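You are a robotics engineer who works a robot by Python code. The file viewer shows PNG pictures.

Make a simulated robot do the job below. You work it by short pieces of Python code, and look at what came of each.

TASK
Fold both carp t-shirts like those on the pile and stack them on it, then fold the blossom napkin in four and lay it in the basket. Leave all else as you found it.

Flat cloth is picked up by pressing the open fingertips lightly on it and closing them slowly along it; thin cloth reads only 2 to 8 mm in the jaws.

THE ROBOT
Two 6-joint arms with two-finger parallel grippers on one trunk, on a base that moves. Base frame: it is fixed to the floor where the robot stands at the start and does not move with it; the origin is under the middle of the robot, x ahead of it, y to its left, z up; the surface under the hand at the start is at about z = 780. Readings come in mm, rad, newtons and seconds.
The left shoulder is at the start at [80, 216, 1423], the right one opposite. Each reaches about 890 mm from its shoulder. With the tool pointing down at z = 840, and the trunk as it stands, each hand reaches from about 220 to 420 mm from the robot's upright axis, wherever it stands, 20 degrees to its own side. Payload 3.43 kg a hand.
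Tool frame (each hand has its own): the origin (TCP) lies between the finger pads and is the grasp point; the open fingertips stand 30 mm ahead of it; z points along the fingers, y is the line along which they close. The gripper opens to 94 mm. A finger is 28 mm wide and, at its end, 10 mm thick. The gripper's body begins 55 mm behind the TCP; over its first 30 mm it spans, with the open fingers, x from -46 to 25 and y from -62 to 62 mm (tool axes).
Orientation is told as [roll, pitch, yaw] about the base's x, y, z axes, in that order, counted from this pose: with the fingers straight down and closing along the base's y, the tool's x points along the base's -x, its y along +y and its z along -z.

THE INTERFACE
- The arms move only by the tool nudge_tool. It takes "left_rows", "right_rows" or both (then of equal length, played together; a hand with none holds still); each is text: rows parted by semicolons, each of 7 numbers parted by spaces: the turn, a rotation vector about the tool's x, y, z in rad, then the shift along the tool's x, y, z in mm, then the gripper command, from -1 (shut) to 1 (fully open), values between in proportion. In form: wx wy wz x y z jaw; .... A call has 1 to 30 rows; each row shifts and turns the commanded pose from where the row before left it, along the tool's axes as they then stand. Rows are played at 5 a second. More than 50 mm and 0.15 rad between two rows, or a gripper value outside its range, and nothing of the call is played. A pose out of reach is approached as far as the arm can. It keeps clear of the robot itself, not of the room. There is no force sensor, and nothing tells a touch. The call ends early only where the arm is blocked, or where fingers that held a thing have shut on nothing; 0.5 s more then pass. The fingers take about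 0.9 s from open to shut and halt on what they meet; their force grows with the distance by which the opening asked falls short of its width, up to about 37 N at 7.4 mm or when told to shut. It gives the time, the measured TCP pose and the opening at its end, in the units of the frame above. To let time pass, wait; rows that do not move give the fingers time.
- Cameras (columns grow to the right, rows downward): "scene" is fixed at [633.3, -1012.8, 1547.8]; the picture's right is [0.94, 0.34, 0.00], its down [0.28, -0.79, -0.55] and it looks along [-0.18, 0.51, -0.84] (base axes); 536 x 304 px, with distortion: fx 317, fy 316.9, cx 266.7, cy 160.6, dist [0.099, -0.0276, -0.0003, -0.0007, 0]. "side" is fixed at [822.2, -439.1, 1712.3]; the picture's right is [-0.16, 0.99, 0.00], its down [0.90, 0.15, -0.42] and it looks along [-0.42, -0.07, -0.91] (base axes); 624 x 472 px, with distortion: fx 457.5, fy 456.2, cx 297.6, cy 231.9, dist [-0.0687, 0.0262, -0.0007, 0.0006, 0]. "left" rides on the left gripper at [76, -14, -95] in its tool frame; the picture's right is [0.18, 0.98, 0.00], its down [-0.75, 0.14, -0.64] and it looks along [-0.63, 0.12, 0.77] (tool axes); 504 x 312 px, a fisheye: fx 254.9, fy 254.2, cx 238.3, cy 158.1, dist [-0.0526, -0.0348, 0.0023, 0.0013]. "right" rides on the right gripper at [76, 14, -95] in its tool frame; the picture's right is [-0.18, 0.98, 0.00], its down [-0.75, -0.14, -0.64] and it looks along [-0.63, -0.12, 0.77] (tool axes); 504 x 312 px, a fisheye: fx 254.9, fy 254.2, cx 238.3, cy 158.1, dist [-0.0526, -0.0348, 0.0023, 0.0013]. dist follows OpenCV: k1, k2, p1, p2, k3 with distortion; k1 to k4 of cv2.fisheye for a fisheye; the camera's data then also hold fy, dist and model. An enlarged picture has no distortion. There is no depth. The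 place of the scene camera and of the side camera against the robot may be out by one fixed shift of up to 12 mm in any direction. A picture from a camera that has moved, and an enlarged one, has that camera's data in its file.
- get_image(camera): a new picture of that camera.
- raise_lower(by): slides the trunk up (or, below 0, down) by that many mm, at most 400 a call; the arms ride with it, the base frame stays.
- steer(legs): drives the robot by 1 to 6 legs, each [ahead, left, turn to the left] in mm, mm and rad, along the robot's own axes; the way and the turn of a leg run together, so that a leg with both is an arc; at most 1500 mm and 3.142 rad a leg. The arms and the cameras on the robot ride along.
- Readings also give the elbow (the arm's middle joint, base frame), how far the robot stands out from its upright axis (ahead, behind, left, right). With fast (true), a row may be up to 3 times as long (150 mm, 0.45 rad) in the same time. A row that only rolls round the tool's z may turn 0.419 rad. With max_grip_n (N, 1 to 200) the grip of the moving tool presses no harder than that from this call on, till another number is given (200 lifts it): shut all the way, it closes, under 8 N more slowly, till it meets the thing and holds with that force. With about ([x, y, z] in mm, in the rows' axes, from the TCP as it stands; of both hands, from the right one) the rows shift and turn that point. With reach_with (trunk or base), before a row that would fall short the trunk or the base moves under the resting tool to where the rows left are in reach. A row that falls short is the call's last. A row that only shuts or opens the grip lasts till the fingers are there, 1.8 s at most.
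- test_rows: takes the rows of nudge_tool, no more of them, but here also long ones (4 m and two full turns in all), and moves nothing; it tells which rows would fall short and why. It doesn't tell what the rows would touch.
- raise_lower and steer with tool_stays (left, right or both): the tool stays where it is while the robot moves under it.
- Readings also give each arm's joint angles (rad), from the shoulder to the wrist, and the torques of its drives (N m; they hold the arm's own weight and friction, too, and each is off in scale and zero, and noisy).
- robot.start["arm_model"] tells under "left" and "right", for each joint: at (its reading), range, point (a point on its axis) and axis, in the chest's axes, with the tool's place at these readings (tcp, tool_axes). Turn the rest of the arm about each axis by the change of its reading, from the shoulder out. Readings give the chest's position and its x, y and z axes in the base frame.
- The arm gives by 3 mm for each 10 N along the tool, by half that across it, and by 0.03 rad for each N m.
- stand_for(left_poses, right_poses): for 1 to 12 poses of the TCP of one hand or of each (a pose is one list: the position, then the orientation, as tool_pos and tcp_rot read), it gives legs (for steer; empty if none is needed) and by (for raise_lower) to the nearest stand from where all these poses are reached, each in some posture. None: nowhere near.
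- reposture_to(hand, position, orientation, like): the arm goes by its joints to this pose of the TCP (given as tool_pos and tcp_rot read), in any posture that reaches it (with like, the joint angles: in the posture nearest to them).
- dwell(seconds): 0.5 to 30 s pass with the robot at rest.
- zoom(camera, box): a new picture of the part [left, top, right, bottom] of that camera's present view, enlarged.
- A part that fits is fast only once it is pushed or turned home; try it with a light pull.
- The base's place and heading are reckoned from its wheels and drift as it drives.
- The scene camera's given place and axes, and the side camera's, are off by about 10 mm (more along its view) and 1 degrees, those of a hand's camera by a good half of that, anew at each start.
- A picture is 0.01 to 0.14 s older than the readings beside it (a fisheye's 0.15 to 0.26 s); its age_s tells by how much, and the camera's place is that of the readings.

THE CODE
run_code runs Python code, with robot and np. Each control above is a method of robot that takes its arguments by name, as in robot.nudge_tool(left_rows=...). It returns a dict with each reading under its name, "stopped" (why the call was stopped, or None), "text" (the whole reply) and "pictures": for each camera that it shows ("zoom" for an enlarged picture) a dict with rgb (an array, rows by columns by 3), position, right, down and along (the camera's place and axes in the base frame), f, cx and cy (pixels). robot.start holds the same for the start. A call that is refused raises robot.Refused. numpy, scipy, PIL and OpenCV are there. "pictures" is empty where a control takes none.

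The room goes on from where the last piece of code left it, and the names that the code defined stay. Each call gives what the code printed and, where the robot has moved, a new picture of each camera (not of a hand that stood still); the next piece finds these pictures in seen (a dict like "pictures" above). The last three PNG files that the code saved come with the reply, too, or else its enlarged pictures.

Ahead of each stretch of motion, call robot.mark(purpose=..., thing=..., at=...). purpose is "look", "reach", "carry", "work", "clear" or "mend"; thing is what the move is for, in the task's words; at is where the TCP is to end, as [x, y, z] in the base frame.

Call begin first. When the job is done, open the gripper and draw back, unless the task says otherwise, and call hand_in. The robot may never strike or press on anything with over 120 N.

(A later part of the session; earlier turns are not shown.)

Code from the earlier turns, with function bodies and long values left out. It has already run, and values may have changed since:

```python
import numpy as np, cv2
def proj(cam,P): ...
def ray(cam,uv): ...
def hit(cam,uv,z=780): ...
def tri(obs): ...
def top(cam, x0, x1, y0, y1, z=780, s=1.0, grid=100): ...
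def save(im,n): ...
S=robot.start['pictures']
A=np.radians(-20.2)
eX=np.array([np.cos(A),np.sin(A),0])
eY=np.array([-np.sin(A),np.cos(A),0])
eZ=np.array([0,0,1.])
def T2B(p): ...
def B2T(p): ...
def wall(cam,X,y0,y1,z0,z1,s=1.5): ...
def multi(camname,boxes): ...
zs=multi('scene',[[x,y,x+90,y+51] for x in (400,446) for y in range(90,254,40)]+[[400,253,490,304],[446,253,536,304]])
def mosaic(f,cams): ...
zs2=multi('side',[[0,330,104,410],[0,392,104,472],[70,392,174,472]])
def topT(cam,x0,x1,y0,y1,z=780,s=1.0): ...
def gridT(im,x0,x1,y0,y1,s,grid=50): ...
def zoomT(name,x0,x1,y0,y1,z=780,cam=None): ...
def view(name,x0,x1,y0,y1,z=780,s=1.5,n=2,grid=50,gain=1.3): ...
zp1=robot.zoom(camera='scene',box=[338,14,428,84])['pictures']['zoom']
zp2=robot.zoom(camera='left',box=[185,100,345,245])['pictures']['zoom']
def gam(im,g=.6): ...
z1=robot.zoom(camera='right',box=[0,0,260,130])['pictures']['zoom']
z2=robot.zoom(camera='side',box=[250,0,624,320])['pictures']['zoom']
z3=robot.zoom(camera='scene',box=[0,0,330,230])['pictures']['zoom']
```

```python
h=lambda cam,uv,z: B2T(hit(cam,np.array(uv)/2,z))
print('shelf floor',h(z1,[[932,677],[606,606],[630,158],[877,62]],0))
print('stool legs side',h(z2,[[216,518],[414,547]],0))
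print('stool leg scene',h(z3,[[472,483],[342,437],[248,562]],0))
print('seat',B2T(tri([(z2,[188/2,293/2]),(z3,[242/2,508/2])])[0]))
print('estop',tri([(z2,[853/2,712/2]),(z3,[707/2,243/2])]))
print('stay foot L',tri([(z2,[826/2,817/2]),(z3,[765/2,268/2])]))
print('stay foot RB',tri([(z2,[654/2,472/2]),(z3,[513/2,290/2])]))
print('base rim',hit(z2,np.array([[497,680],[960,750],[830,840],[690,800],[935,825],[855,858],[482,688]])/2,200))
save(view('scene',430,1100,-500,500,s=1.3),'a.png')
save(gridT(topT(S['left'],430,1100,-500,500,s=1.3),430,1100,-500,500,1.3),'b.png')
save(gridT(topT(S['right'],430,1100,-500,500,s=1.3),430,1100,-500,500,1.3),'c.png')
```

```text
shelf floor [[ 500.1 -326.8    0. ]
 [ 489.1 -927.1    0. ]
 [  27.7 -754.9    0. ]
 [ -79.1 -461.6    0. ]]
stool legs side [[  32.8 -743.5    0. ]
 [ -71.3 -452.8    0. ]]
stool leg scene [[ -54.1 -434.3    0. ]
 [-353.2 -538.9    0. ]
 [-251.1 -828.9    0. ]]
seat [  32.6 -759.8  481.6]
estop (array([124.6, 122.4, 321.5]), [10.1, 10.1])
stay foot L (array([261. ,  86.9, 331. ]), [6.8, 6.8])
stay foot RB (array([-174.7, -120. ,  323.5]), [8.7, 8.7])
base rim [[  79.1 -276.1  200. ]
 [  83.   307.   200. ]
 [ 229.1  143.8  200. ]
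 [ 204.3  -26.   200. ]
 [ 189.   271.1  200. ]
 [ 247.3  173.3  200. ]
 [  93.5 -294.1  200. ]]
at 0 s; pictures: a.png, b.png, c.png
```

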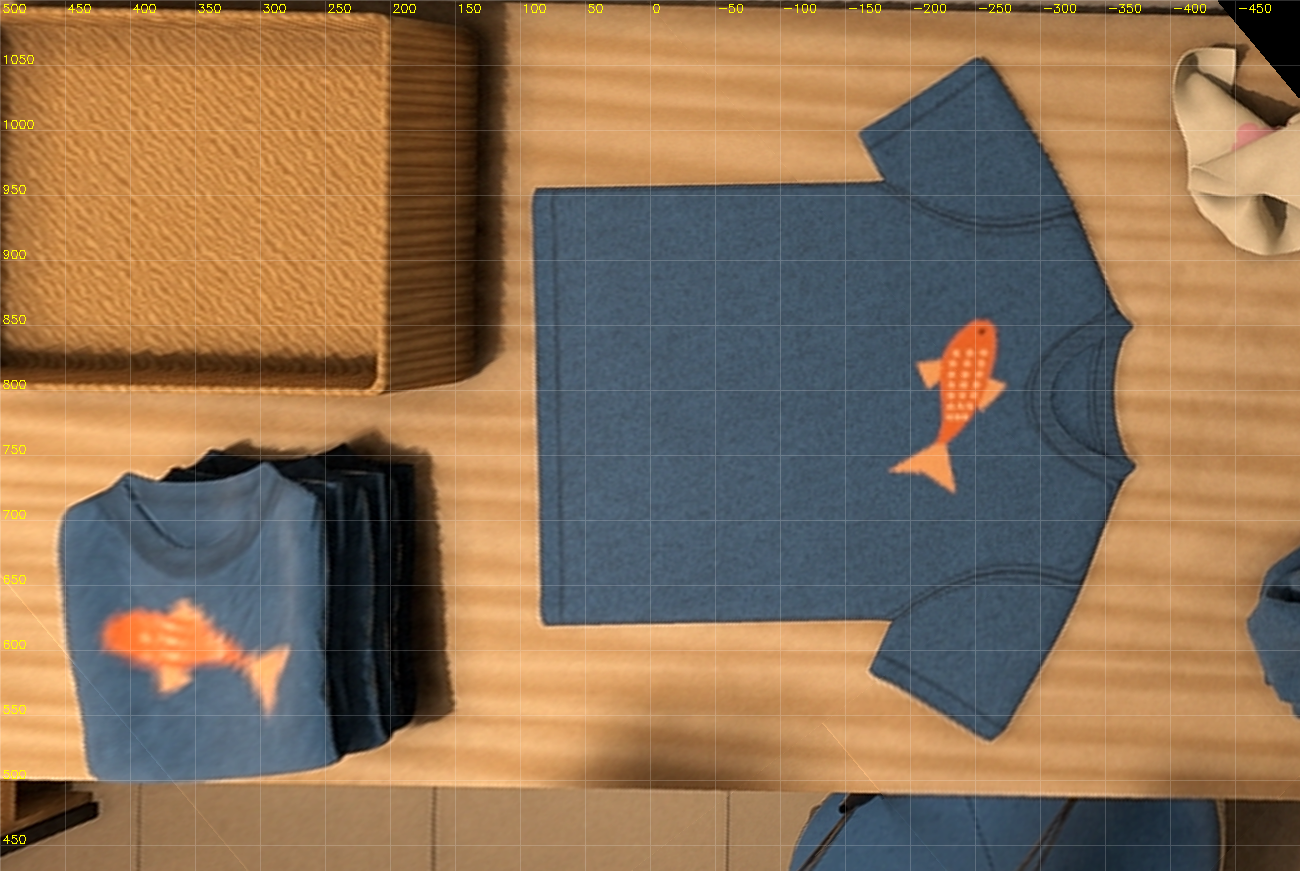

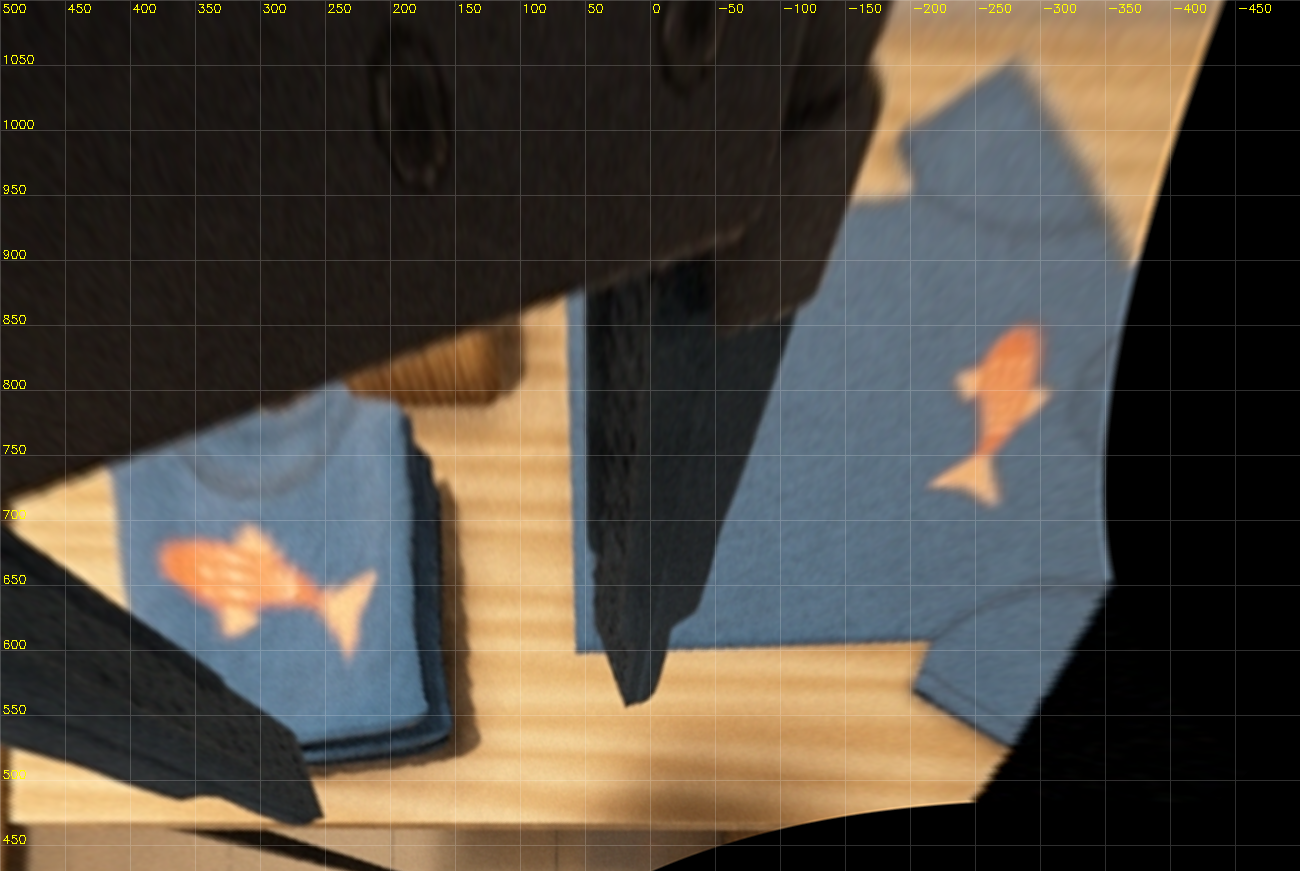

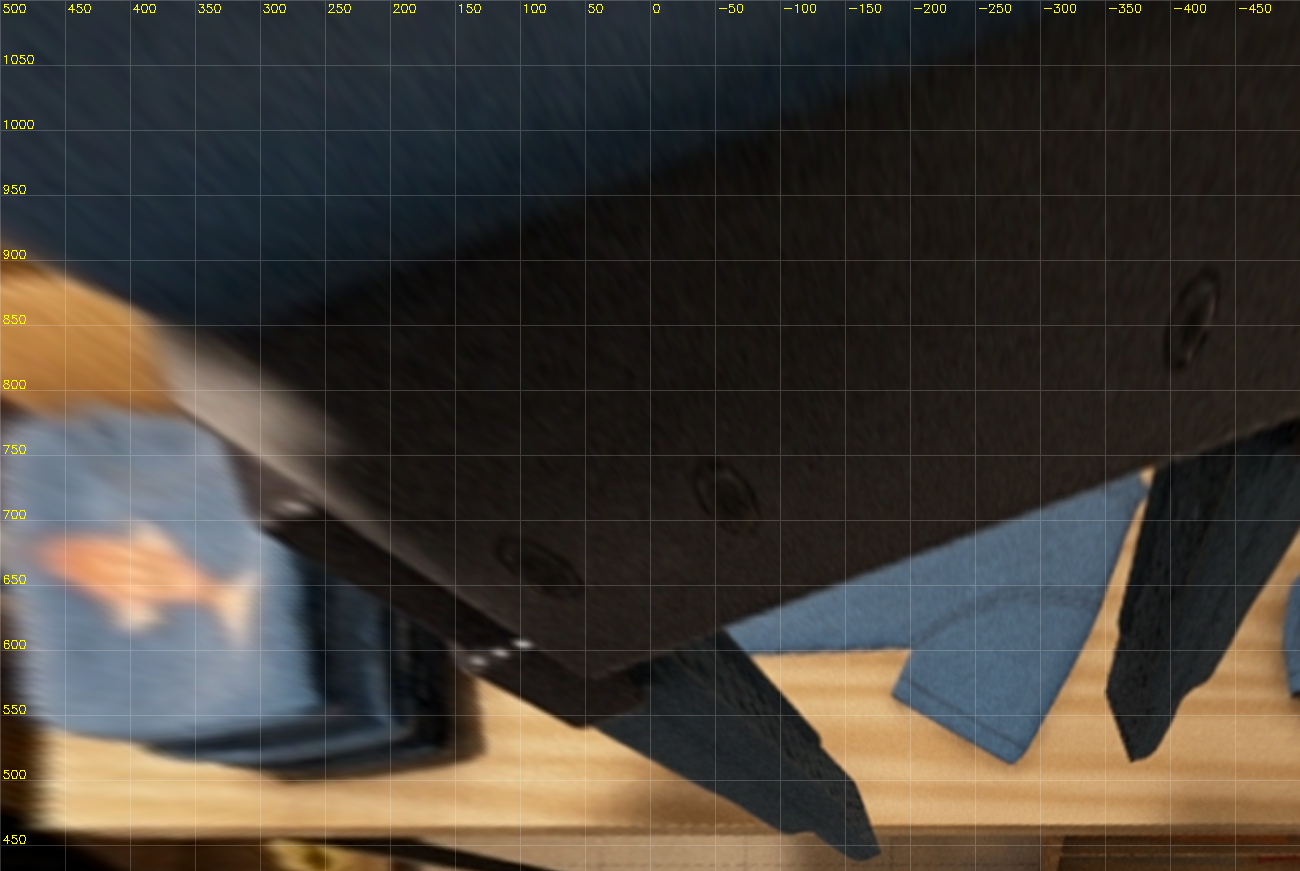

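```python
from scipy.spatial.transform import Rotation as Rot
R0=np.diag([-1.,1,-1])
def Rof(rpy): return Rot.from_euler('xyz',rpy).as_matrix()@R0
def rpyof(R): return Rot.from_matrix(R@R0.T).as_euler('xyz')
st=robot.start
def tips(st,hand):
    p=np.array(st[hand+'_tool_pos']);R=Rof(st[hand+'_tcp_rot']);w=st[hand+'_gripper_width']/2
    return [np.array([p+R@np.array([x,sg*y,30]) for x,y in ((-14,w),(14,w),(14,w+10),(-14,w+10))]) for sg in (-1,1)]
tiles=[];ZT={}
for name in ('side','scene'):
    for hand in ('left','right'):
        for i,t in enumerate(tips(st,hand)):
            c=proj(S[name],t.mean(0)); H,W=S[name]['rgb'].shape[:2]
            if not(0<c[0]<W and 0<c[1]<H): continue
            hw=W/12;hh=H/12
            b=[int(np.clip(c[0]-hw,0,W-2*hw)),int(np.clip(c[1]-hh,0,H-2*hh))]; b+= [int(b[0]+2*hw),int(b[1]+2*hh)]
            z=robot.zoom(camera=name,box=b)['pictures']['zoom']; uv=proj(z,t); c=uv.mean(0)
            o=(c-60).astype(int)
            im=cv2.warpAffine(gam(z['rgb'],.55),np.array([[3,0,-3*o[0]],[0,3,-3*o[1]]],float),(360,360),flags=cv2.INTER_CUBIC)
            cv2.polylines(im,[((uv-o)*3).round().astype(np.int32)],True,(255,0,0),1)
            cv2.putText(im,f'{len(tiles)} {name} {hand} {i}',(3,14),0,.5,(255,255,0),1)
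            ZT[len(tiles)]=(name,z,o,t); print(len(tiles),((uv-o)*3).round().tolist()); tiles.append(im)
while len(tiles)%4: tiles.append(np.zeros_like(tiles[0]))
save(np.vstack([np.hstack(tiles[i:i+4]) for i in range(0,len(tiles),4)]),'a.png')
tl=[];ZH={}
for hand in ('left','right'):
    for i,t in enumerate(tips(st,hand)):
        c=proj(S[hand],t.mean(0)); b=[int(c[0]-42),int(c[1]-26),int(c[0]+42),int(c[1]+26)]
        z=robot.zoom(camera=hand,box=b)['pictures']['zoom']; uv=proj(z,t); im=gam(z['rgb'],.55).copy()
        cv2.polylines(im,[uv.round().astype(np.int32)],True,(255,0,0),1); ZH[len(tl)]=(hand,z,t); tl.append(im); print(hand,i,im.shape,uv.round().tolist())
save(np.vstack([np.hstack(tl[:2]),np.hstack(tl[2:])]),'b.png')
```

```text
0 [[236.0, 312.0], [228.0, 64.0], [130.0, 49.0], [137.0, 297.0]]
1 [[142.0, 297.0], [121.0, 49.0], [219.0, 64.0], [241.0, 312.0]]
2 [[208.0, 291.0], [241.0, 86.0], [155.0, 74.0], [121.0, 279.0]]
3 [[127.0, 278.0], [150.0, 71.0], [237.0, 83.0], [216.0, 291.0]]
4 [[270.0, 182.0], [110.0, 149.0], [94.0, 182.0], [254.0, 216.0]]
5 [[252.0, 207.0], [99.0, 177.0], [114.0, 147.0], [266.0, 177.0]]
6 [[281.0, 182.0], [111.0, 137.0], [84.0, 182.0], [254.0, 227.0]]
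7 [[251.0, 221.0], [88.0, 180.0], [113.0, 140.0], [274.0, 180.0]]
left 0 (504, 504, 3) [[330.0, 380.0], [325.0, 165.0], [229.0, 148.0], [245.0, 367.0]]
left 1 (504, 504, 3) [[148.0, 348.0], [240.0, 154.0], [324.0, 168.0], [224.0, 360.0]]
right 0 (504, 504, 3) [[359.0, 353.0], [269.0, 157.0], [184.0, 172.0], [283.0, 364.0]]
right 1 (504, 504, 3) [[183.0, 379.0], [188.0, 161.0], [285.0, 144.0], [268.0, 366.0]]
at 0 s; pictures: a.png, b.png
```

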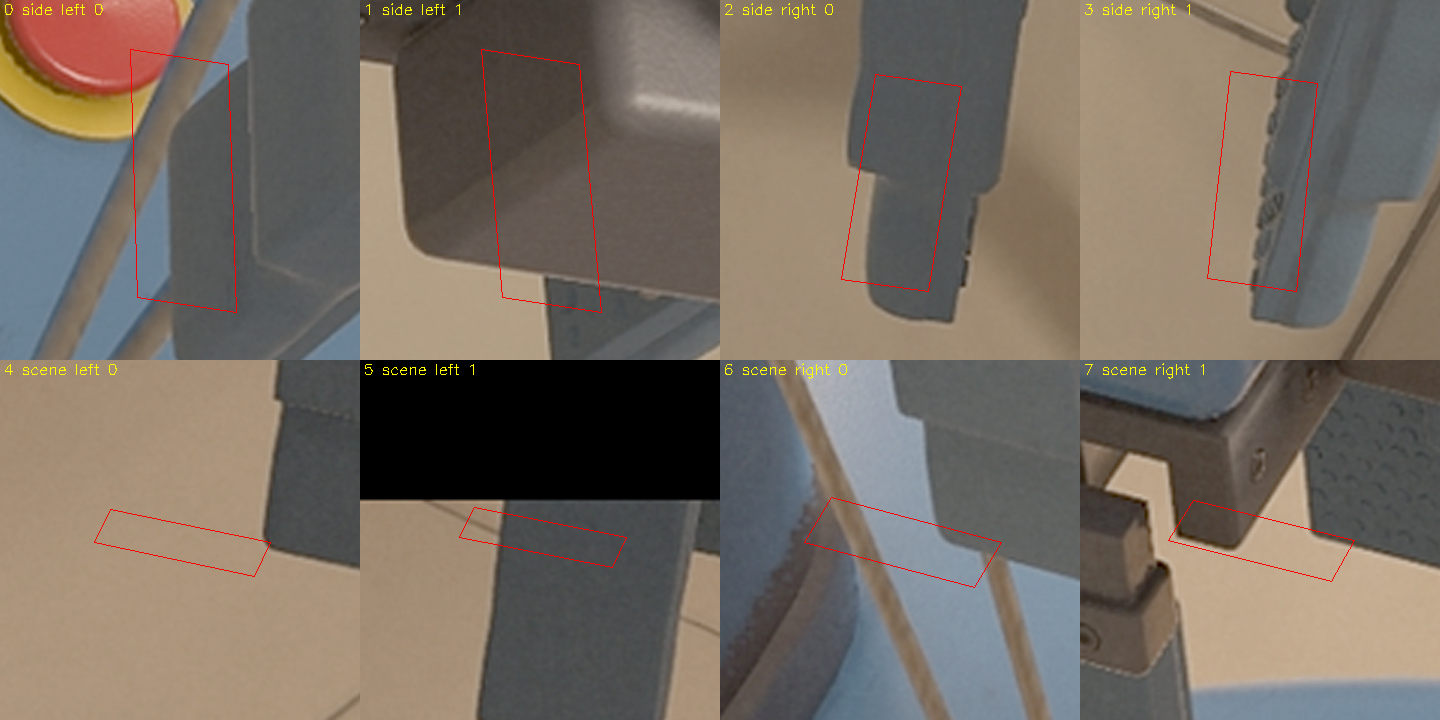

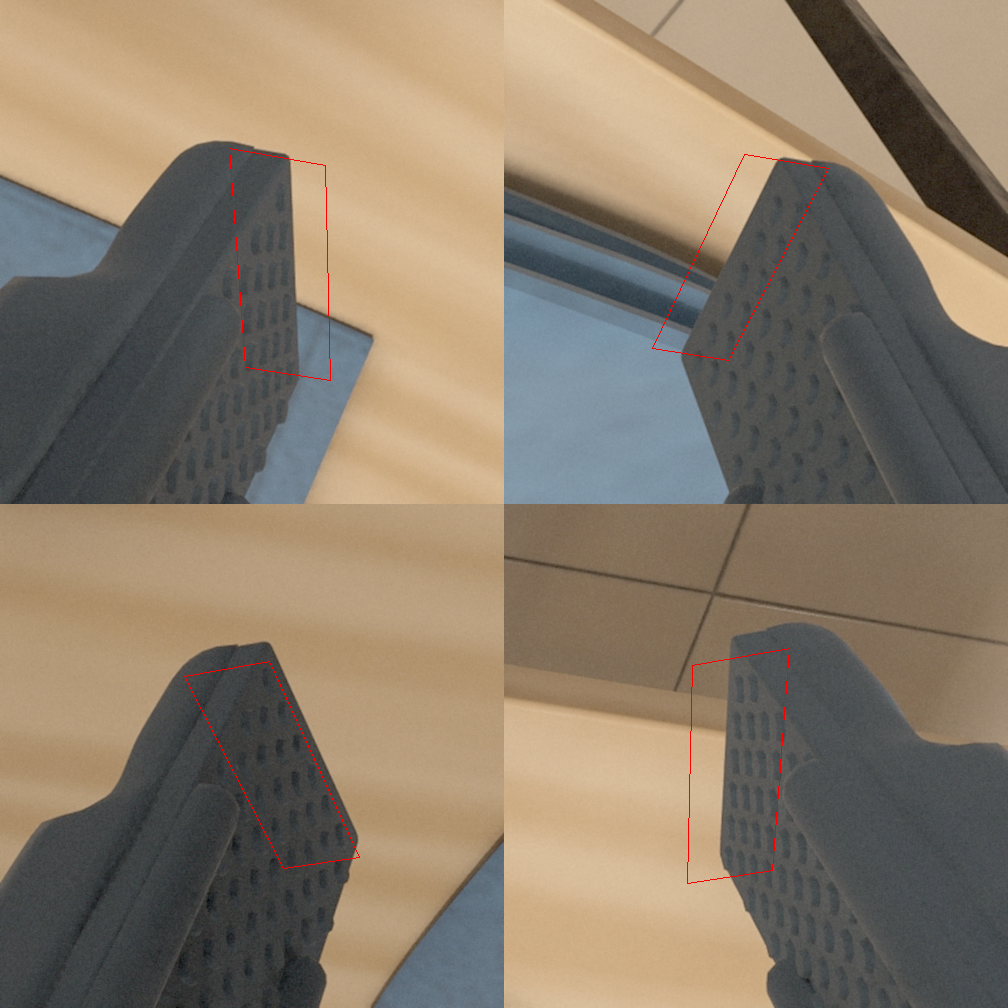

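```python
from scipy.optimize import least_squares
OBS=[] # (camname, cam, uv, landmark or 3D point, sigma_rad)
def addT(name,cam,d,x1=1100,y1=500,s=1.3,z=780,sig=.0015):
    for k,(u,v) in d.items():
        P=T2B([x1-v/s,y1-u/s,z]); OBS.append((name,cam,(P-cam['position'])/np.linalg.norm(P-cam['position']),k,sig))
addT('side',S['side'],dict(H1=(562,649),U1=(903,639),S1a=(885,687),S1b=(1005,759),N1=(1144,484),N2=(1139,343),S2b=(985,79),S2a=(867,157),U2=(889,203),F1=(901,490),F2=(966,512)))
addT('scene',S['scene'],dict(H1=(542,625),U1=(889,620),S1a=(869,669),S1b=(991,742),N1=(1135,466),N2=(1132,325),S2b=(982,57),S2a=(859,133),U2=(883,181),F1=(889,471),F2=(955,493)))
addT('left',S['left'],dict(H1=(576,653),U1=(928,641),S1a=(913,691),S2b=(1018,55),S2a=(897,137),F1=(927,487),F2=(997,507)),sig=.004)
addT('right',S['right'],dict(U1=(909,649),S1a=(891,694),S1b=(1014,765)),sig=.003)
for i,idx,uv in ((2,0,(235,322)),(3,0,(173,320)),(4,2,(262,189)),(6,2,(218,182)),(7,1,(231,175))):
    name,z,o,t=ZT[i]; OBS.append((name,z,ray(z,np.array(uv)/3+o)[0],t[idx],.0015))
for i,idx,uv in ((0,0,(299,378)),(0,1,(290,156)),(1,0,(177,357)),(1,1,(277,157)),(2,0,(359,339)),(2,1,(268,137)),(3,0,(216,356)),(3,1,(228,133))):
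    name,z,t=ZH[i]; OBS.append((name,z,ray(z,uv)[0],t[idx],.006))
NAMES=['side','scene','left','right']
# each hand-zoom has own axes; corrections for hand cams are kept in the tool frame
def frameof(name,stt): return Rof(stt[name+'_tcp_rot']) if name in('left','right') else np.eye(3)
OBS=[o+(frameof(o[0],st),) for o in OBS]
def solveBA(zprior=(780,6)):
    global CAL,LM,ZTAB
    keys=sorted({o[3] for o in OBS if isinstance(o[3],str)})
    init={}
    for o in OBS:
        if isinstance(o[3],str) and o[3] not in init: c=o[1]['position'];d=o[2]; init[o[3]]=(c+d*(782-c[2])/d[2])[:2]
    x0=np.r_[np.zeros(24),780,np.concatenate([init[k] for k in keys])]
    def f(x):
        r=[]
        for i,n in enumerate(NAMES):
            sp,sr=((12,.014) if i<2 else (4,.008)); r+=list(x[6*i:6*i+3]/sp)+list(x[6*i+3:6*i+6]/sr)
        r.append((x[24]-zprior[0])/zprior[1])
        for n,cam,d,k,sig,F in OBS:
            i=NAMES.index(n); c=cam['position']+F@x[6*i:6*i+3]; dd=Rot.from_rotvec(F@x[6*i+3:6*i+6]).apply(d)
            P=np.r_[x[25+2*keys.index(k):27+2*keys.index(k)],x[24]+2] if isinstance(k,str) else k
            e=(P-c)/np.linalg.norm(P-c); r+=list((e-dd)/sig)
        return np.array(r)
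    s=least_squares(f,x0,x_scale=np.r_[np.tile([1,1,1,.001,.001,.001],4),np.ones(len(x0)-24)],loss='soft_l1')
    x=s.x; CAL={n:x[6*i:6*i+6] for i,n in enumerate(NAMES)}; ZTAB=x[24]; LM={k:B2T(np.r_[x[25+2*i:27+2*i],x[24]]) for i,k in enumerate(keys)}
    cov=np.linalg.inv(s.jac.T@s.jac)
    for n in NAMES: print(n,CAL[n][:3].round(1),np.degrees(CAL[n][3:]).round(2))
    print('ztab',ZTAB.round(1),'+-',np.sqrt(cov[24,24]).round(1),'rms',np.sqrt(np.mean(s.fun[25:]**2)).round(2),'max',np.abs(s.fun[25:]).max().round(1))
    print({k:v[:2].tolist() for k,v in LM.items()})
solveBA()
```

```text
side [-5.  -3.2 -2.4] [0.08 0.06 0.28]
scene [-3.3  6.3 -2.4] [-0.37  0.48  1.28]
left [-5.1 -0.2  9.4] [-0.24 -0.21 -0.39]
right [-2.7 -3.7  3.8] [-0.38 -0.65 -0.17]
ztab 780.9 +- 1.7 rms 0.32 max 1.1
{'F1': [718.9, -197.3], 'F2': [702.9, -247.4], 'H1': [595.9, 61.5], 'N1': [725.6, -383.3], 'N2': [833.2, -378.9], 'S1a': [568.2, -186.1], 'S1b': [514.0, -279.1], 'S2a': [974.4, -170.3], 'S2b': [1034.5, -260.7], 'U1': [604.6, -199.2], 'U2': [938.9, -187.8]}
at 0 s; pictures: none, as the robot has not moved
```

```python
from scipy.spatial.transform import Slerp
from scipy.interpolate import PchipInterpolator
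AM=robot.start['arm_model']; RT=np.stack([eX,eY,eZ],1)  # table->base
def fk(hand,q):
    m=AM[hand]; R=np.eye(3); t=np.zeros(3); pts=[]
    for i in range(7):
        p=np.array(m['point'][i]); pts.append(R@p+t)
        if i==2: continue
        a=np.array(m['axis'][i]); Ri=Rot.from_rotvec(a/np.linalg.norm(a)*(q[i]-m['at'][i])).as_matrix()
        t=t+R@(p-Ri@p); R=R@Ri
    return R@np.array(m['tcp'])+t, R@np.array(m['tool_axes']).T, np.array(pts)
IDX=[0,1,3,4,5,6]
def ik(hand,p,R,chest,q0=None):
    # p,R in table axes; chest=(X,Y,z,yaw in table axes)
    C=Rot.from_euler('z',chest[3]).as_matrix(); pc=C.T@(np.array(p)-np.array(chest[:3])); Rc=C.T@R
    q0=np.array(q0 if q0 is not None else [0,.4,0,1.4,0,-1.6,0],float); rg=np.array(AM[hand]['range'])[IDX]
    def f(x):
        q=np.zeros(7);q[IDX]=x; a,b,_=fk(hand,q); return np.r_[a-pc,200*Rot.from_matrix(b@Rc.T).as_rotvec()]
    s=least_squares(f,np.clip(q0[IDX],rg[:,0]+1e-3,rg[:,1]-1e-3),bounds=(rg[:,0],rg[:,1]),max_nfev=60)
    q=np.zeros(7);q[IDX]=s.x; pts=fk(hand,q)[2]@C.T+np.array(chest[:3])
    return q,np.linalg.norm(s.fun),pts
def ori(yaw=0,tilt=0,az=0):
    # yaw about vertical (deg, 0 = closing along table Y, camera toward robot); then fingers lean by tilt toward azimuth az
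    a=np.radians(az); ax=np.array([np.sin(a),-np.cos(a),0])
    return Rot.from_rotvec(ax*np.radians(tilt)).as_matrix()@Rot.from_euler('z',yaw,degrees=True).as_matrix()@R0
def chk(hand,W,chest,q=None):
    for w in W:
        q,e,pts=ik(hand,w[0],w[1],chest,q); print(hand,np.round(w[0]),'err %.1f'%e,q[IDX].round(2),'elbow',pts[3].round())
ch=(240,-40,1300,0)
chk('left',[((912,55,810),ori(-90)),((930,55,900),ori(-90,25)),((990,55,1230),ori(-90,75)),((800,55,1050),ori(-90,50)),((650,55,930),ori(-90,30)),((540,55,830),ori(-90,10))],ch,[0,.4,0,1.4,0,-1.6,1.5])
chk('right',[((865,-350,810),ori(90)),((900,-350,900),ori(90,25)),((990,-350,1170),ori(90,75)),((800,-350,1000),ori(90,50)),((650,-350,870),ori(90,30)),((600,-350,820),ori(90,20))],ch,[0,.4,0,1.4,0,-1.6,-1.5])
print(robot.test_rows(left_rows='0 0 0 0 0 10 1')['text'])
```

```text
left [912  55 810] err 0.0 [-0.2   0.83  0.65 -0.   -1.48 -1.37] elbow [ 606.  118. 1082.]
left [930  55 900] err 0.0 [-0.23  0.57  1.35 -0.1  -1.49 -1.36] elbow [ 540.  125. 1014.]
left [ 990   55 1230] err 0.0 [-0.25  0.72  1.78 -0.26 -1.21 -1.41] elbow [ 578.  110. 1052.]
left [ 800   55 1050] err 0.0 [-0.36  0.23  2.24 -0.27 -1.63 -1.35] elbow [431. 134. 956.]
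left [650  55 930] err 0.0 [-0.49 -0.14  2.39 -0.24 -1.78 -1.19] elbow [309. 181. 936.]
left [540  55 830] err 0.0 [-0.58 -0.34  2.3  -0.1  -1.81 -1.02] elbow [246. 224. 947.]
right [ 865 -350  810] err 0.0 [ 0.17  0.59  1.07  0.   -1.67 -1.74] elbow [ 550. -295. 1021.]
right [ 900 -350  900] err 0.0 [ 0.19  0.47  1.51  0.08 -1.55 -1.74] elbow [ 513. -292.  993.]
right [ 990 -350 1170] err 0.0 [ 0.2   0.6   1.78  0.22 -1.08 -1.73] elbow [ 549. -301. 1021.]
right [ 800 -350 1000] err 0.0 [ 0.28  0.11  2.2   0.22 -1.46 -1.78] elbow [ 394. -277.  944.]
right [ 650 -350  870] err 0.0 [ 0.39 -0.25  2.28  0.19 -1.54 -1.92] elbow [ 269. -235.  940.]
right [ 600 -350  820] err 0.0 [ 0.42 -0.33  2.23  0.14 -1.58 -1.97] elbow [ 245. -222.  945.]
every row is in reach
at 0 s; pictures: scene, side
```

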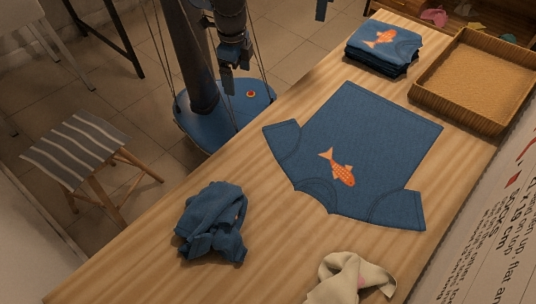

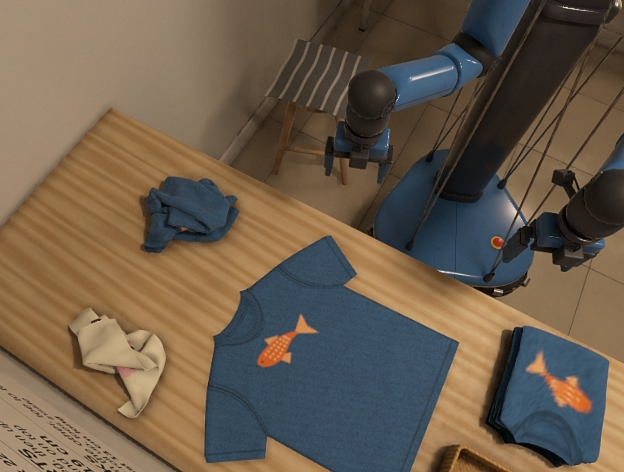

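```python
ST=robot.start; OFF=np.zeros(3)  # OFF: true minus told position (table axes), from base drift
DYAW=0.0
def told2T(p): 
    c=np.array(ST['chest position'])@RT; q=np.array(p)@RT
    return c+Rot.from_euler('z',DYAW).apply(q-c)+OFF
def pose(hand,s=None):
    s=s or ST; return told2T(s[hand+'_tool_pos']), Rot.from_euler('z',DYAW).as_matrix()@RT.T@Rof(s[hand+'_tcp_rot'])
def chest():
    ax=np.array(ST['chest axes'])[0]@RT; return tuple(told2T(ST['chest position']))+(np.arctan2(ax[1],ax[0])+DYAW,)
JAW={'left':1.,'right':1.}; CMD={}
def jw(mm): return float(np.clip(mm/47.-1,-1,1))
def upd(r,quiet=False):
    global ST
    ST=dict(ST); ST.update({k:v for k,v in r.items() if k!='pictures'})
    if not quiet: rep()
    return r
def rep():
    print('t',ST['time_s'],'stopped',ST['stopped'],'chest',np.round(chest(),3))
    for h in('left','right'):
        p,R=pose(h); print(' ',h,p.round(1),'z',R[:,2].round(2),'y',R[:,1].round(2),'w',ST[h+'_gripper_width'],'tq',ST[h+'_joint torques'],('cmd-meas %s'%(CMD[h][0]-p).round(1)) if h in CMD else '')
def cur(h):
    p,R=pose(h)
    if h in CMD and np.linalg.norm(CMD[h][0]-p)<12: return CMD[h]
    return p,R
def plan(W,v=40,w=.13,nseg=None):
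    # W: {hand:[(p,R,opening_mm or None),...]} equal lengths -> dense poses
    K={}
    for h,ws in W.items():
        p,R=cur(h); k=[(np.array(p,float),R,JAW[h])]
        for x in ws:
            x=tuple(x)+(None,)*(3-len(x))
            k.append((np.array(x[0],float) if x[0] is not None else k[-1][0], x[1] if x[1] is not None else k[-1][1], jw(x[2]) if x[2] is not None else k[-1][2]))
        K[h]=k
    m=len(next(iter(K.values())))-1; vs=np.broadcast_to(v,(m,)); n=[]
    for i in range(m):
        a=1
        for k in K.values():
            a=max(a,np.linalg.norm(k[i+1][0]-k[i][0])/vs[i],Rot.from_matrix(k[i][1].T@k[i+1][1]).magnitude()/w)
        n.append(int(np.ceil(a-1e-6)) if nseg is None or nseg[i] is None else nseg[i])
    while True:
        t=np.r_[0,np.cumsum(n)]; tt=np.arange(t[-1]+1); D={}; bad=None
        for h,k in K.items():
            P=PchipInterpolator(t,np.array([x[0] for x in k]))(tt); Rs=Slerp(t,Rot.from_matrix(np.array([x[1] for x in k])))(tt).as_matrix(); J=np.interp(tt,t,[x[2] for x in k])
            D[h]=(P,Rs,J); d=np.linalg.norm(np.diff(P,axis=0),axis=1)
            if d.max()>49: bad=np.searchsorted(t,d.argmax(),side='right')-1
        if bad is None: return D
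        n[bad]+=1
def rows(P,Rs,J):
    return [' '.join('%.4f'%x for x in np.r_[Rot.from_matrix(Rs[i].T@Rs[i+1]).as_rotvec(),Rs[i].T@(P[i+1]-P[i]),J[i+1]]) for i in range(len(P)-1)]
def move(left=None,right=None,v=40,w=.13,nseg=None,test=False,quiet=False,force=False,**kw):
    W={h:x for h,x in(('left',left),('right',right)) if x is not None}
    D=plan(W,v,w,nseg); RW={h:rows(*d) for h,d in D.items()}; N=len(next(iter(RW.values())))
    if not force:
        t=robot.test_rows(**{h+'_rows':';'.join(r[:30]) for h,r in RW.items()})['text']
        if test or 'every row is in reach' not in t:
            print('TEST',N,'rows:',t)
            if test: return D
            raise RuntimeError('not in reach')
    nc=int(np.ceil(N/30)); cuts=[min(N,30*i) for i in range(nc+1)]
    for a,b in zip(cuts[:-1],cuts[1:]):
        r=robot.nudge_tool(**{h+'_rows':';'.join(x[a:b]) for h,x in RW.items()},**kw)
        for h,d in D.items(): CMD[h]=(d[0][b],d[1][b]); JAW[h]=d[2][b]
        upd(r,True)
        if r['stopped']:
            print(r['text']); CMD.clear(); rep(); raise RuntimeError('stopped')
    if not quiet: print(N,'rows'); rep()
    return r
def mark(purpose,thing,at): robot.mark(purpose=purpose,thing=thing,at=[float(x) for x in T2B(np.array(at,float)-OFF).round()])
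def fix(name,cam):
    c=dict(cam); k=CAL[name]
    F=Rof(ST[name+'_tcp_rot']) if name in('left','right') else np.eye(3)
    Q=Rot.from_rotvec(F@k[3:]).as_matrix(); pos=cam['position']+F@k[:3]
    if name in('left','right'):
        pos=RT@told2T(pos); Q=Rot.from_euler('z',DYAW).as_matrix()@Q
    c['position']=pos
    for a in('right','down','along'): c[a]=Q@cam[a]
    return c
def pic(name): return fix(name,robot.get_image(camera=name)['pictures'][name])
def zm(name,box): return fix(name,robot.zoom(camera=name,box=[int(b) for b in box])['pictures']['zoom'])
def zoomT(name,x0,x1,y0,y1,z=781,cam=None,dz=40):
    cam=cam or pic(name)
    uv=proj(cam,T2B([[x,y,zz] for x in (x0,x1) for y in (y0,y1) for zz in (z,z+dz)]))
    H,W=cam['rgb'].shape[:2]
    b=[max(0,uv[:,0].min()-2),max(0,uv[:,1].min()-2),min(W,uv[:,0].max()+2),min(H,uv[:,1].max()+2)]
    if b[2]-b[0]<12 or b[3]-b[1]<12: return None
    try: return zm(name,b)
    except robot.Refused as e: return None
def view(name,x0,x1,y0,y1,z=783,s=1.5,n=2,grid=50,g=.75):
    cam=pic(name); xs=np.linspace(x0,x1,n+1);ys=np.linspace(y0,y1,n+1)
    cs=[zoomT(name,xs[i],xs[i+1],ys[j],ys[j+1],z,cam) for i in range(n) for j in range(n)] if n else []
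    im=gam(mosaic(lambda c:topT(c,x0,x1,y0,y1,z,s),[cam]+[c for c in cs if c]),g)
    return gridT(im,x0,x1,y0,y1,s,grid) if grid else im
def drive(X,Y,yaw=0,**kw):
    c=chest(); th=yaw-c[3]; d=Rot.from_euler('z',-c[3]).apply([X-c[0],Y-c[1],0])[:2]
    V=np.eye(2) if abs(th)<1e-4 else np.array([[np.sin(th),-(1-np.cos(th))],[1-np.cos(th),np.sin(th)]])/th
    a=np.linalg.solve(V,d); r=robot.steer(legs=[[float(a[0]),float(a[1]),float(th)]],**kw); CMD.clear(); return upd(r)
# keep the first state for reference
save(view('side',460,1090,-950,-380,s=2,z=800),'a.png')
save(np.hstack([view('side',470,790,120,420,s=2,z=838,n=1),view('scene',470,790,120,420,s=2,z=838,n=1)]),'b.png')
mark('reach','carp t-shirt',(695,-111,987))
r=drive(240,-40); print(r['text'])
```

```text
t 3.0 stopped None chest [ 2.37846e+02 -4.29110e+01  1.42300e+03  6.00000e-03]
  left [ 692.9 -111.   987.1] z [ 0.  0. -1.] y [-0.  1.  0.] w 93.9 tq [0.61, 11.72, 0.77, 8.57, 0.05, 0.07, -0.01] 
  right [ 546.2 -450.9  948.5] z [ 0.  0. -1.] y [-0.  1.  0.] w 93.9 tq [-0.48, 5.04, -0.52, 8.66, -0.1, 0.0, -0.05] 
time_s: 3.0
left_tool_pos: [612.0, -343.4, 987.1]
left_tcp_rot: [0.0, 0.0, -0.349]
left_gripper_width: 93.9
left_joint angles: [-0.653, 0.37, 0.0, 1.614, 0.0, -1.983, 0.649]
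left_joint torques: [0.61, 11.72, 0.77, 8.57, 0.05, 0.07, -0.01]
left_elbow: [446.0, -85.0, 1099.0]
right_tool_pos: [356.9, -611.8, 948.5]
right_tcp_rot: [0.0, 0.0, -0.349]
right_gripper_width: 93.9
right_joint angles: [0.709, -0.12, 0.0, 2.11, 0.0, -1.988, -0.709]
right_joint torques: [-0.48, 5.04, -0.52, 8.66, -0.1, 0.0, -0.05]
right_elbow: [206.0, -345.0, 1059.0]
trunk travel left (down, up): [-755.0, 85.0]
robot x, y, heading: [206.8, -120.4, -0.35]
stands out: [510.0, 390.0, 360.0, 470.0]
chest position: [208.4, -122.4, 1423.0]
chest axes: [[0.9404, -0.3401, -0.0009], [0.3401, 0.9404, 0.0003], [0.0007, -0.0006, 1.0]]
at 3 s; pictures: scene, right, left, side, a.png, b.png
```

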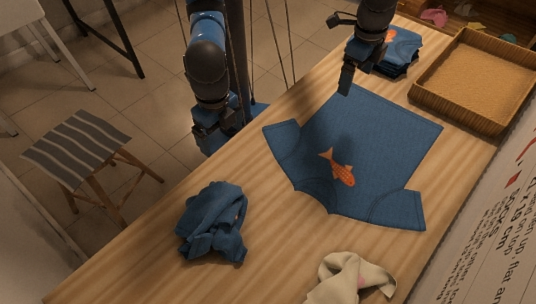

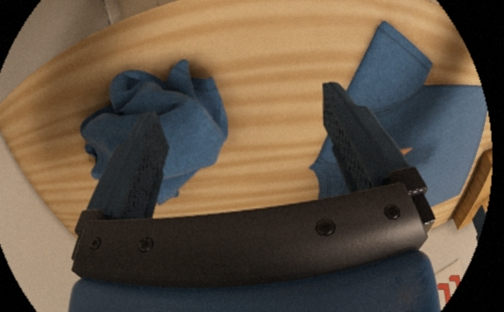

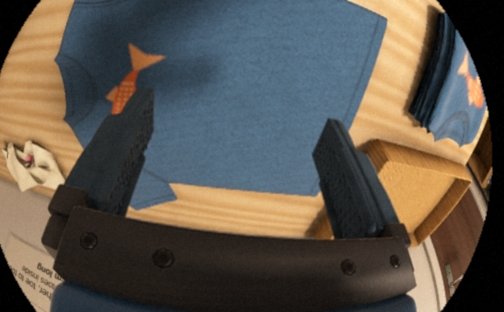

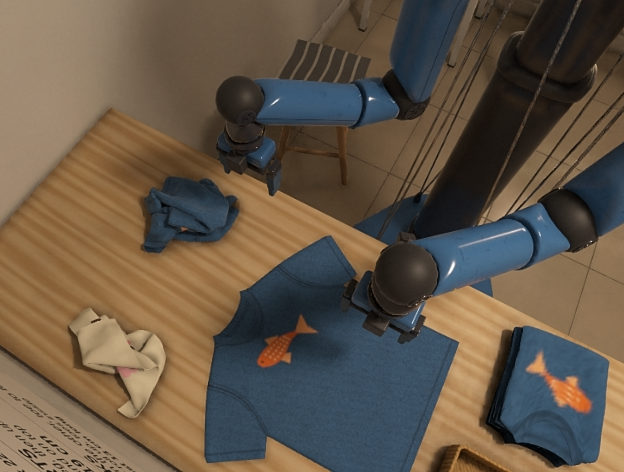

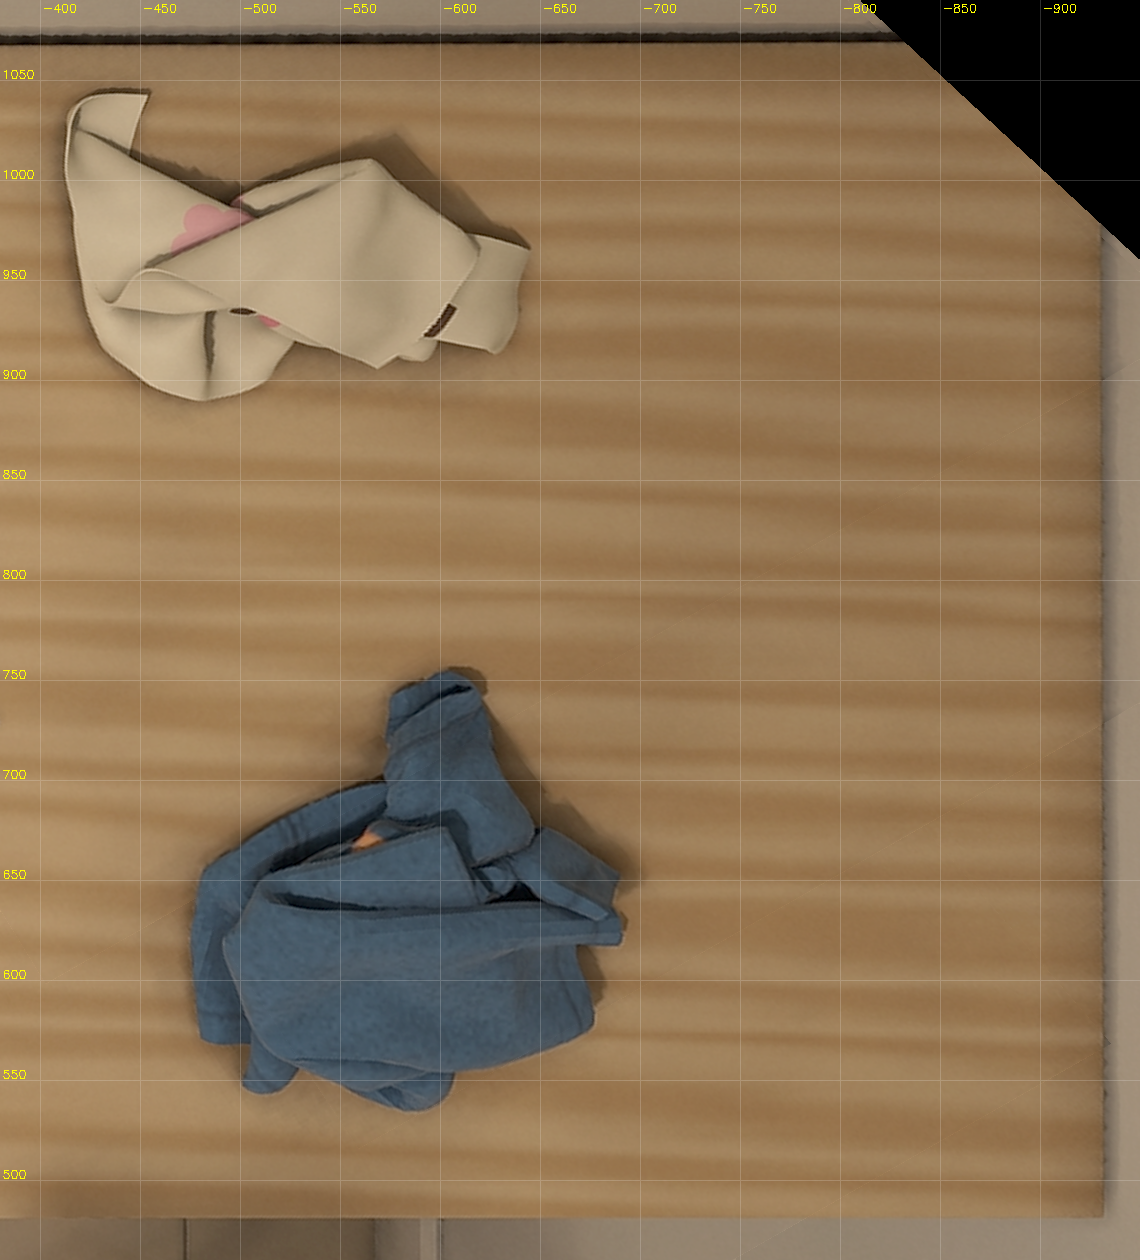

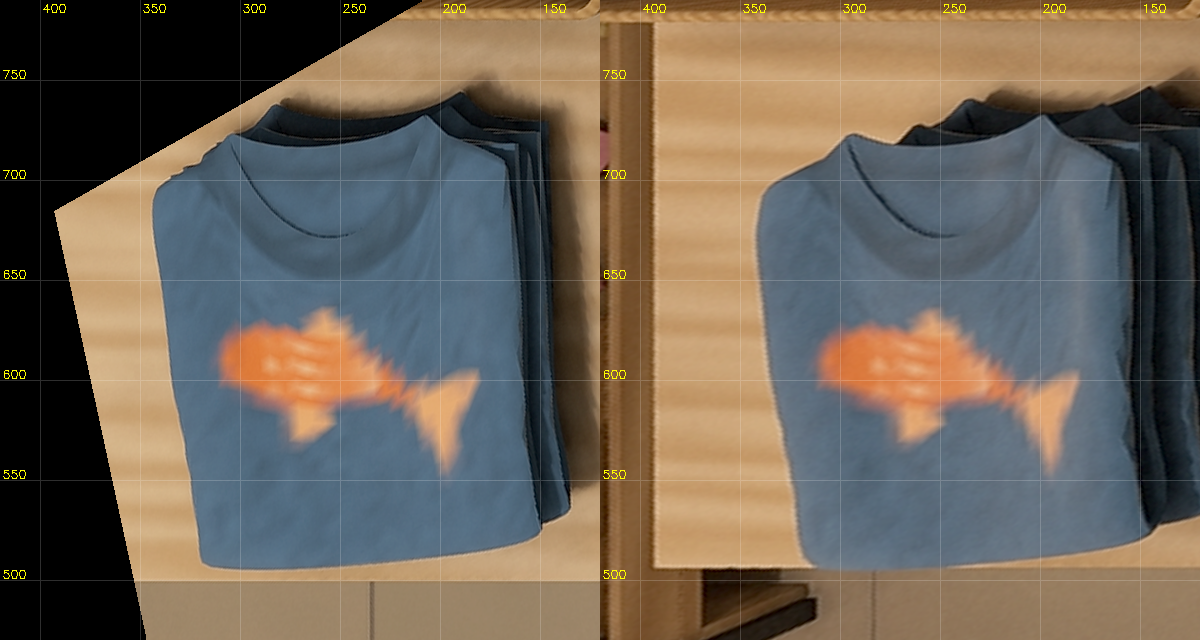

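```python
def dots(im,x1,y1,s,pts):
    im=im.copy()
    for k,p in pts.items():
        c=(int(round((y1-p[1])*s)),int(round((x1-p[0])*s))); cv2.circle(im,c,2,(255,0,0),-1); cv2.putText(im,str(k),(c[0]+5,c[1]-5),0,.4,(255,255,255),1)
    return im
save(dots(view('left',460,1090,-450,150,s=2,n=3),1090,150,2,LM),'a.png')
save(dots(view('right',460,1090,-450,150,s=2,n=3),1090,150,2,LM),'b.png')
z=zm('left',[0,200,110,312]); save(z['rgb'][::-1,::-1].copy(),'c.png')
```

```text
at 3 s; pictures: a.png, b.png, c.png
```

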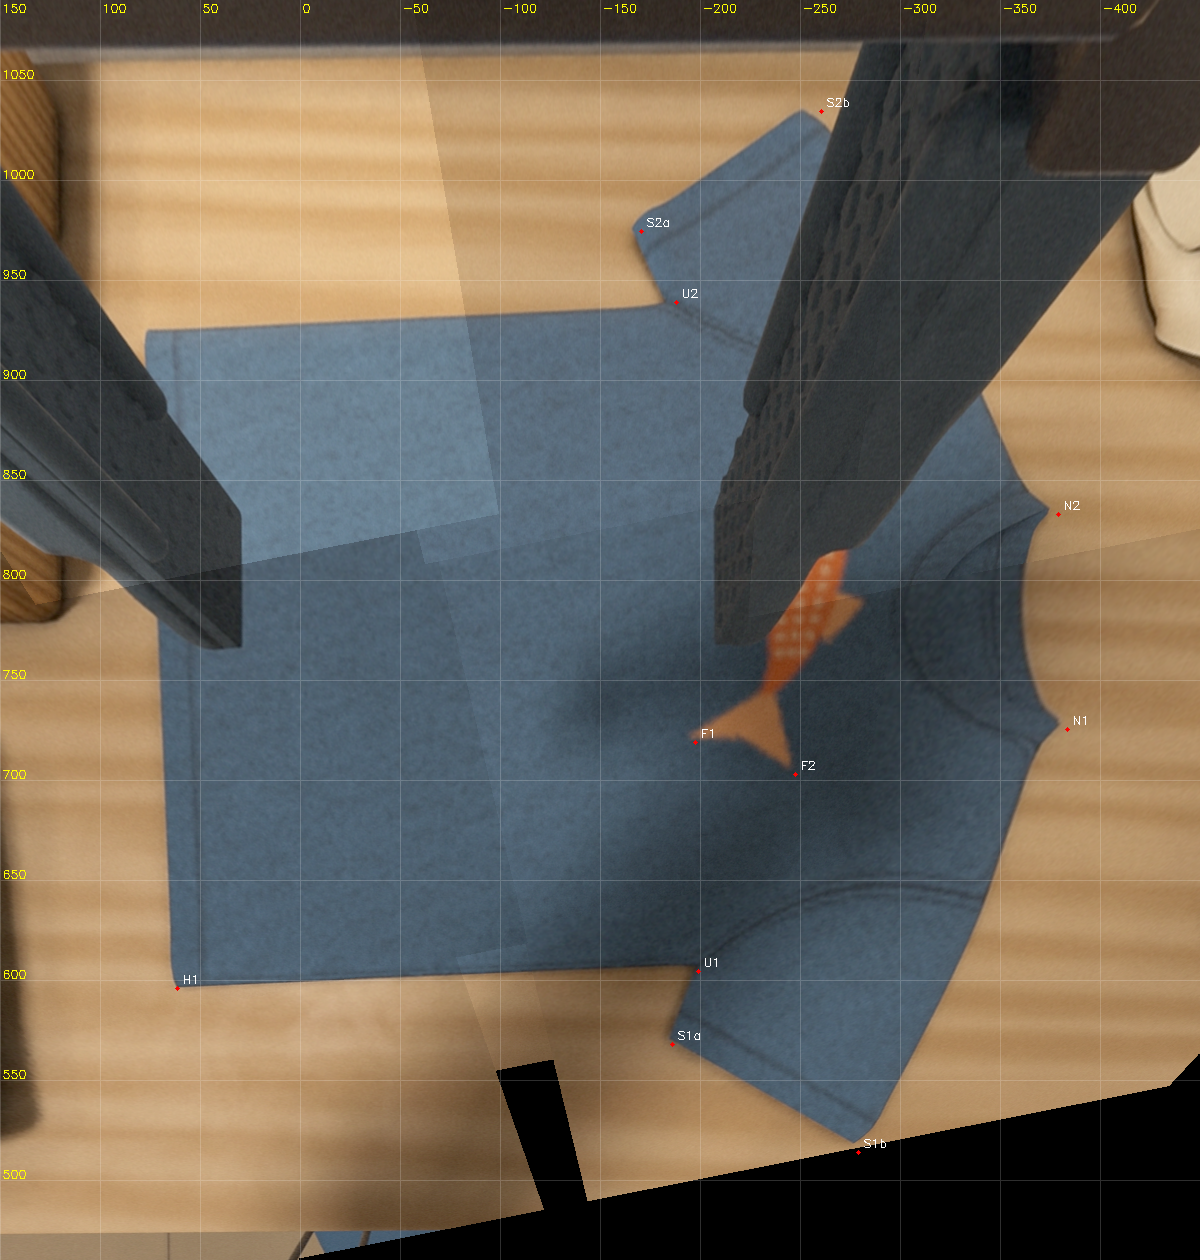

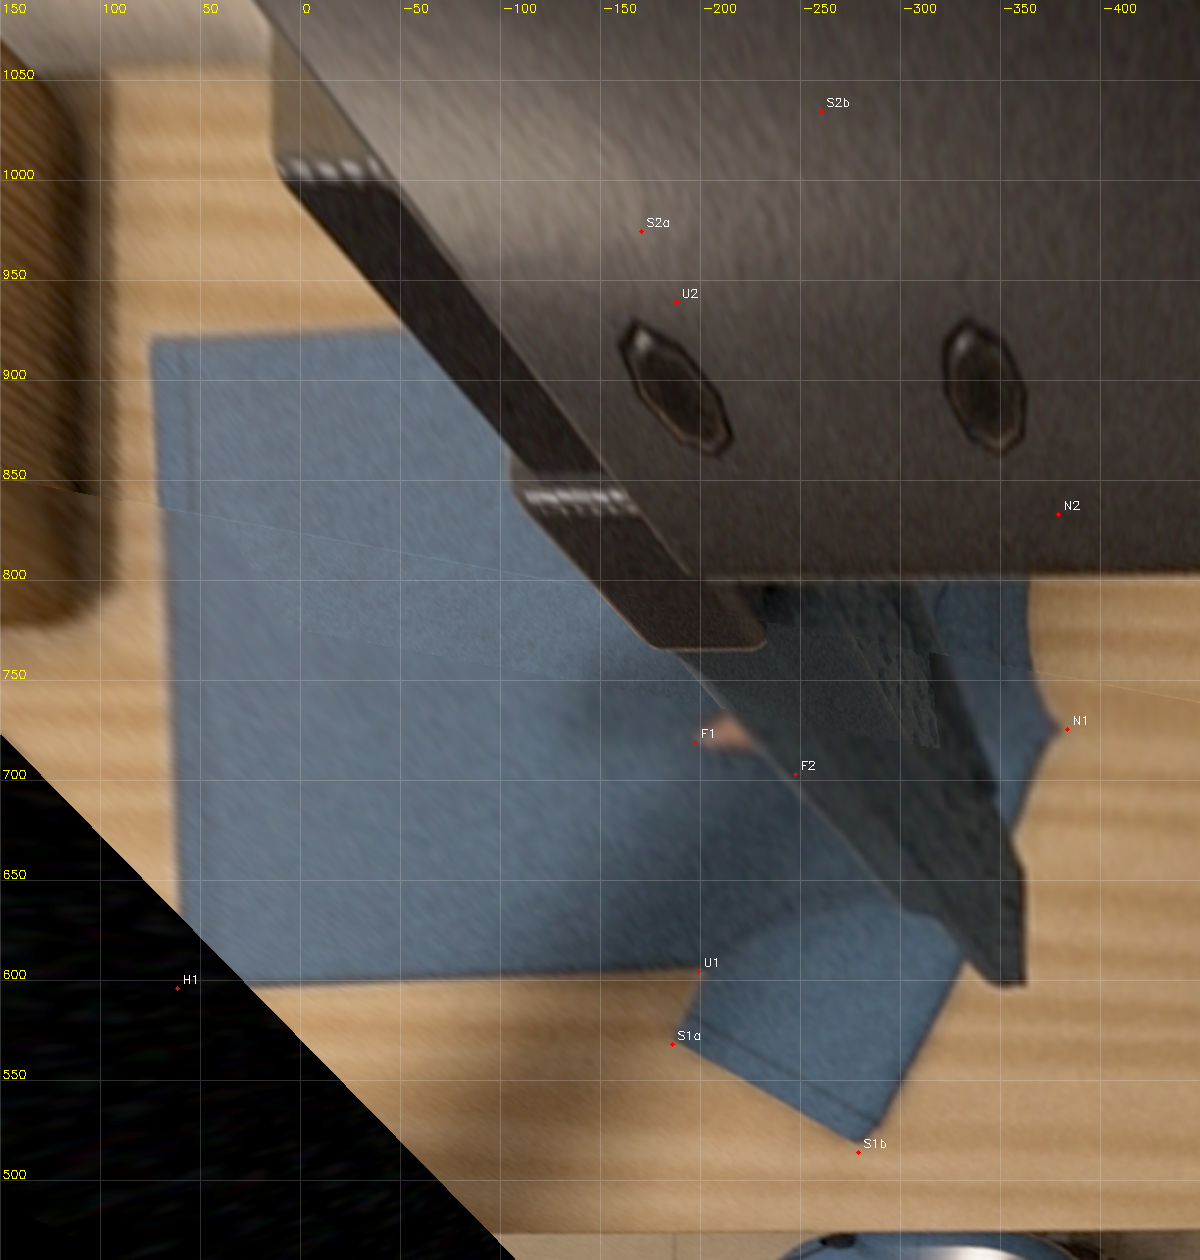

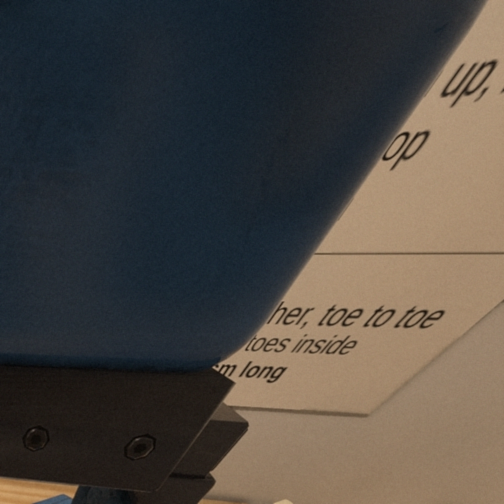

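```python
OFF=np.array([-2.,-3,0])
GL=np.array([891,58.]); GR=np.array([865,-338.])
mark('reach','carp t-shirt',(*GR,811))
move(left=[((*GL,975),ori(-88),44)],right=[((*GR,975),ori(92),44)],v=40,w=.14)
r=upd(robot.raise_lower(by=-125)); CMD.clear()
save(np.hstack([view('left',800,1000,-50,150,s=3,n=1,grid=20),view('right',780,980,-440,-240,s=3,n=1,grid=20)]),'a.png')
```

```text
12 rows
t 5.9 stopped None chest [ 2.35111e+02 -4.56490e+01  1.42300e+03  6.00000e-03]
  left [891.3  58.1 976.2] z [-0.   -0.01 -1.  ] y [ 1.    0.03 -0.  ] w 44.0 tq [0.26, 15.14, 0.76, 9.05, -0.08, 0.0, 0.02] cmd-meas [-0.3 -0.1 -1.2]
  right [ 864.7 -337.5  975.3] z [ 0.  0. -1.] y [-1.   -0.04 -0.  ] w 44.0 tq [0.25, 15.48, -0.66, 8.97, -0.03, 0.22, 0.0] cmd-meas [ 0.3 -0.5 -0.3]
t 7.9 stopped None chest [ 2.34726e+02 -4.54710e+01  1.29810e+03  6.00000e-03]
  left [890.6  57.9 851.3] z [ 0. -0. -1.] y [ 1.    0.04 -0.  ] w 44.0 tq [0.68, 15.34, 1.04, 8.5, 0.0, 0.16, -0.02] cmd-meas [4.000e-01 1.000e-01 1.237e+02]
  right [ 864.4 -337.   851.5] z [ 0.  0. -1.] y [-1.   -0.04 -0.  ] w 44.0 tq [-0.1, 15.27, -0.48, 8.49, -0.09, 0.24, -0.03] cmd-meas [  0.6  -1.  123.5]
at 8 s; pictures: scene, right, left, side, a.png
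```

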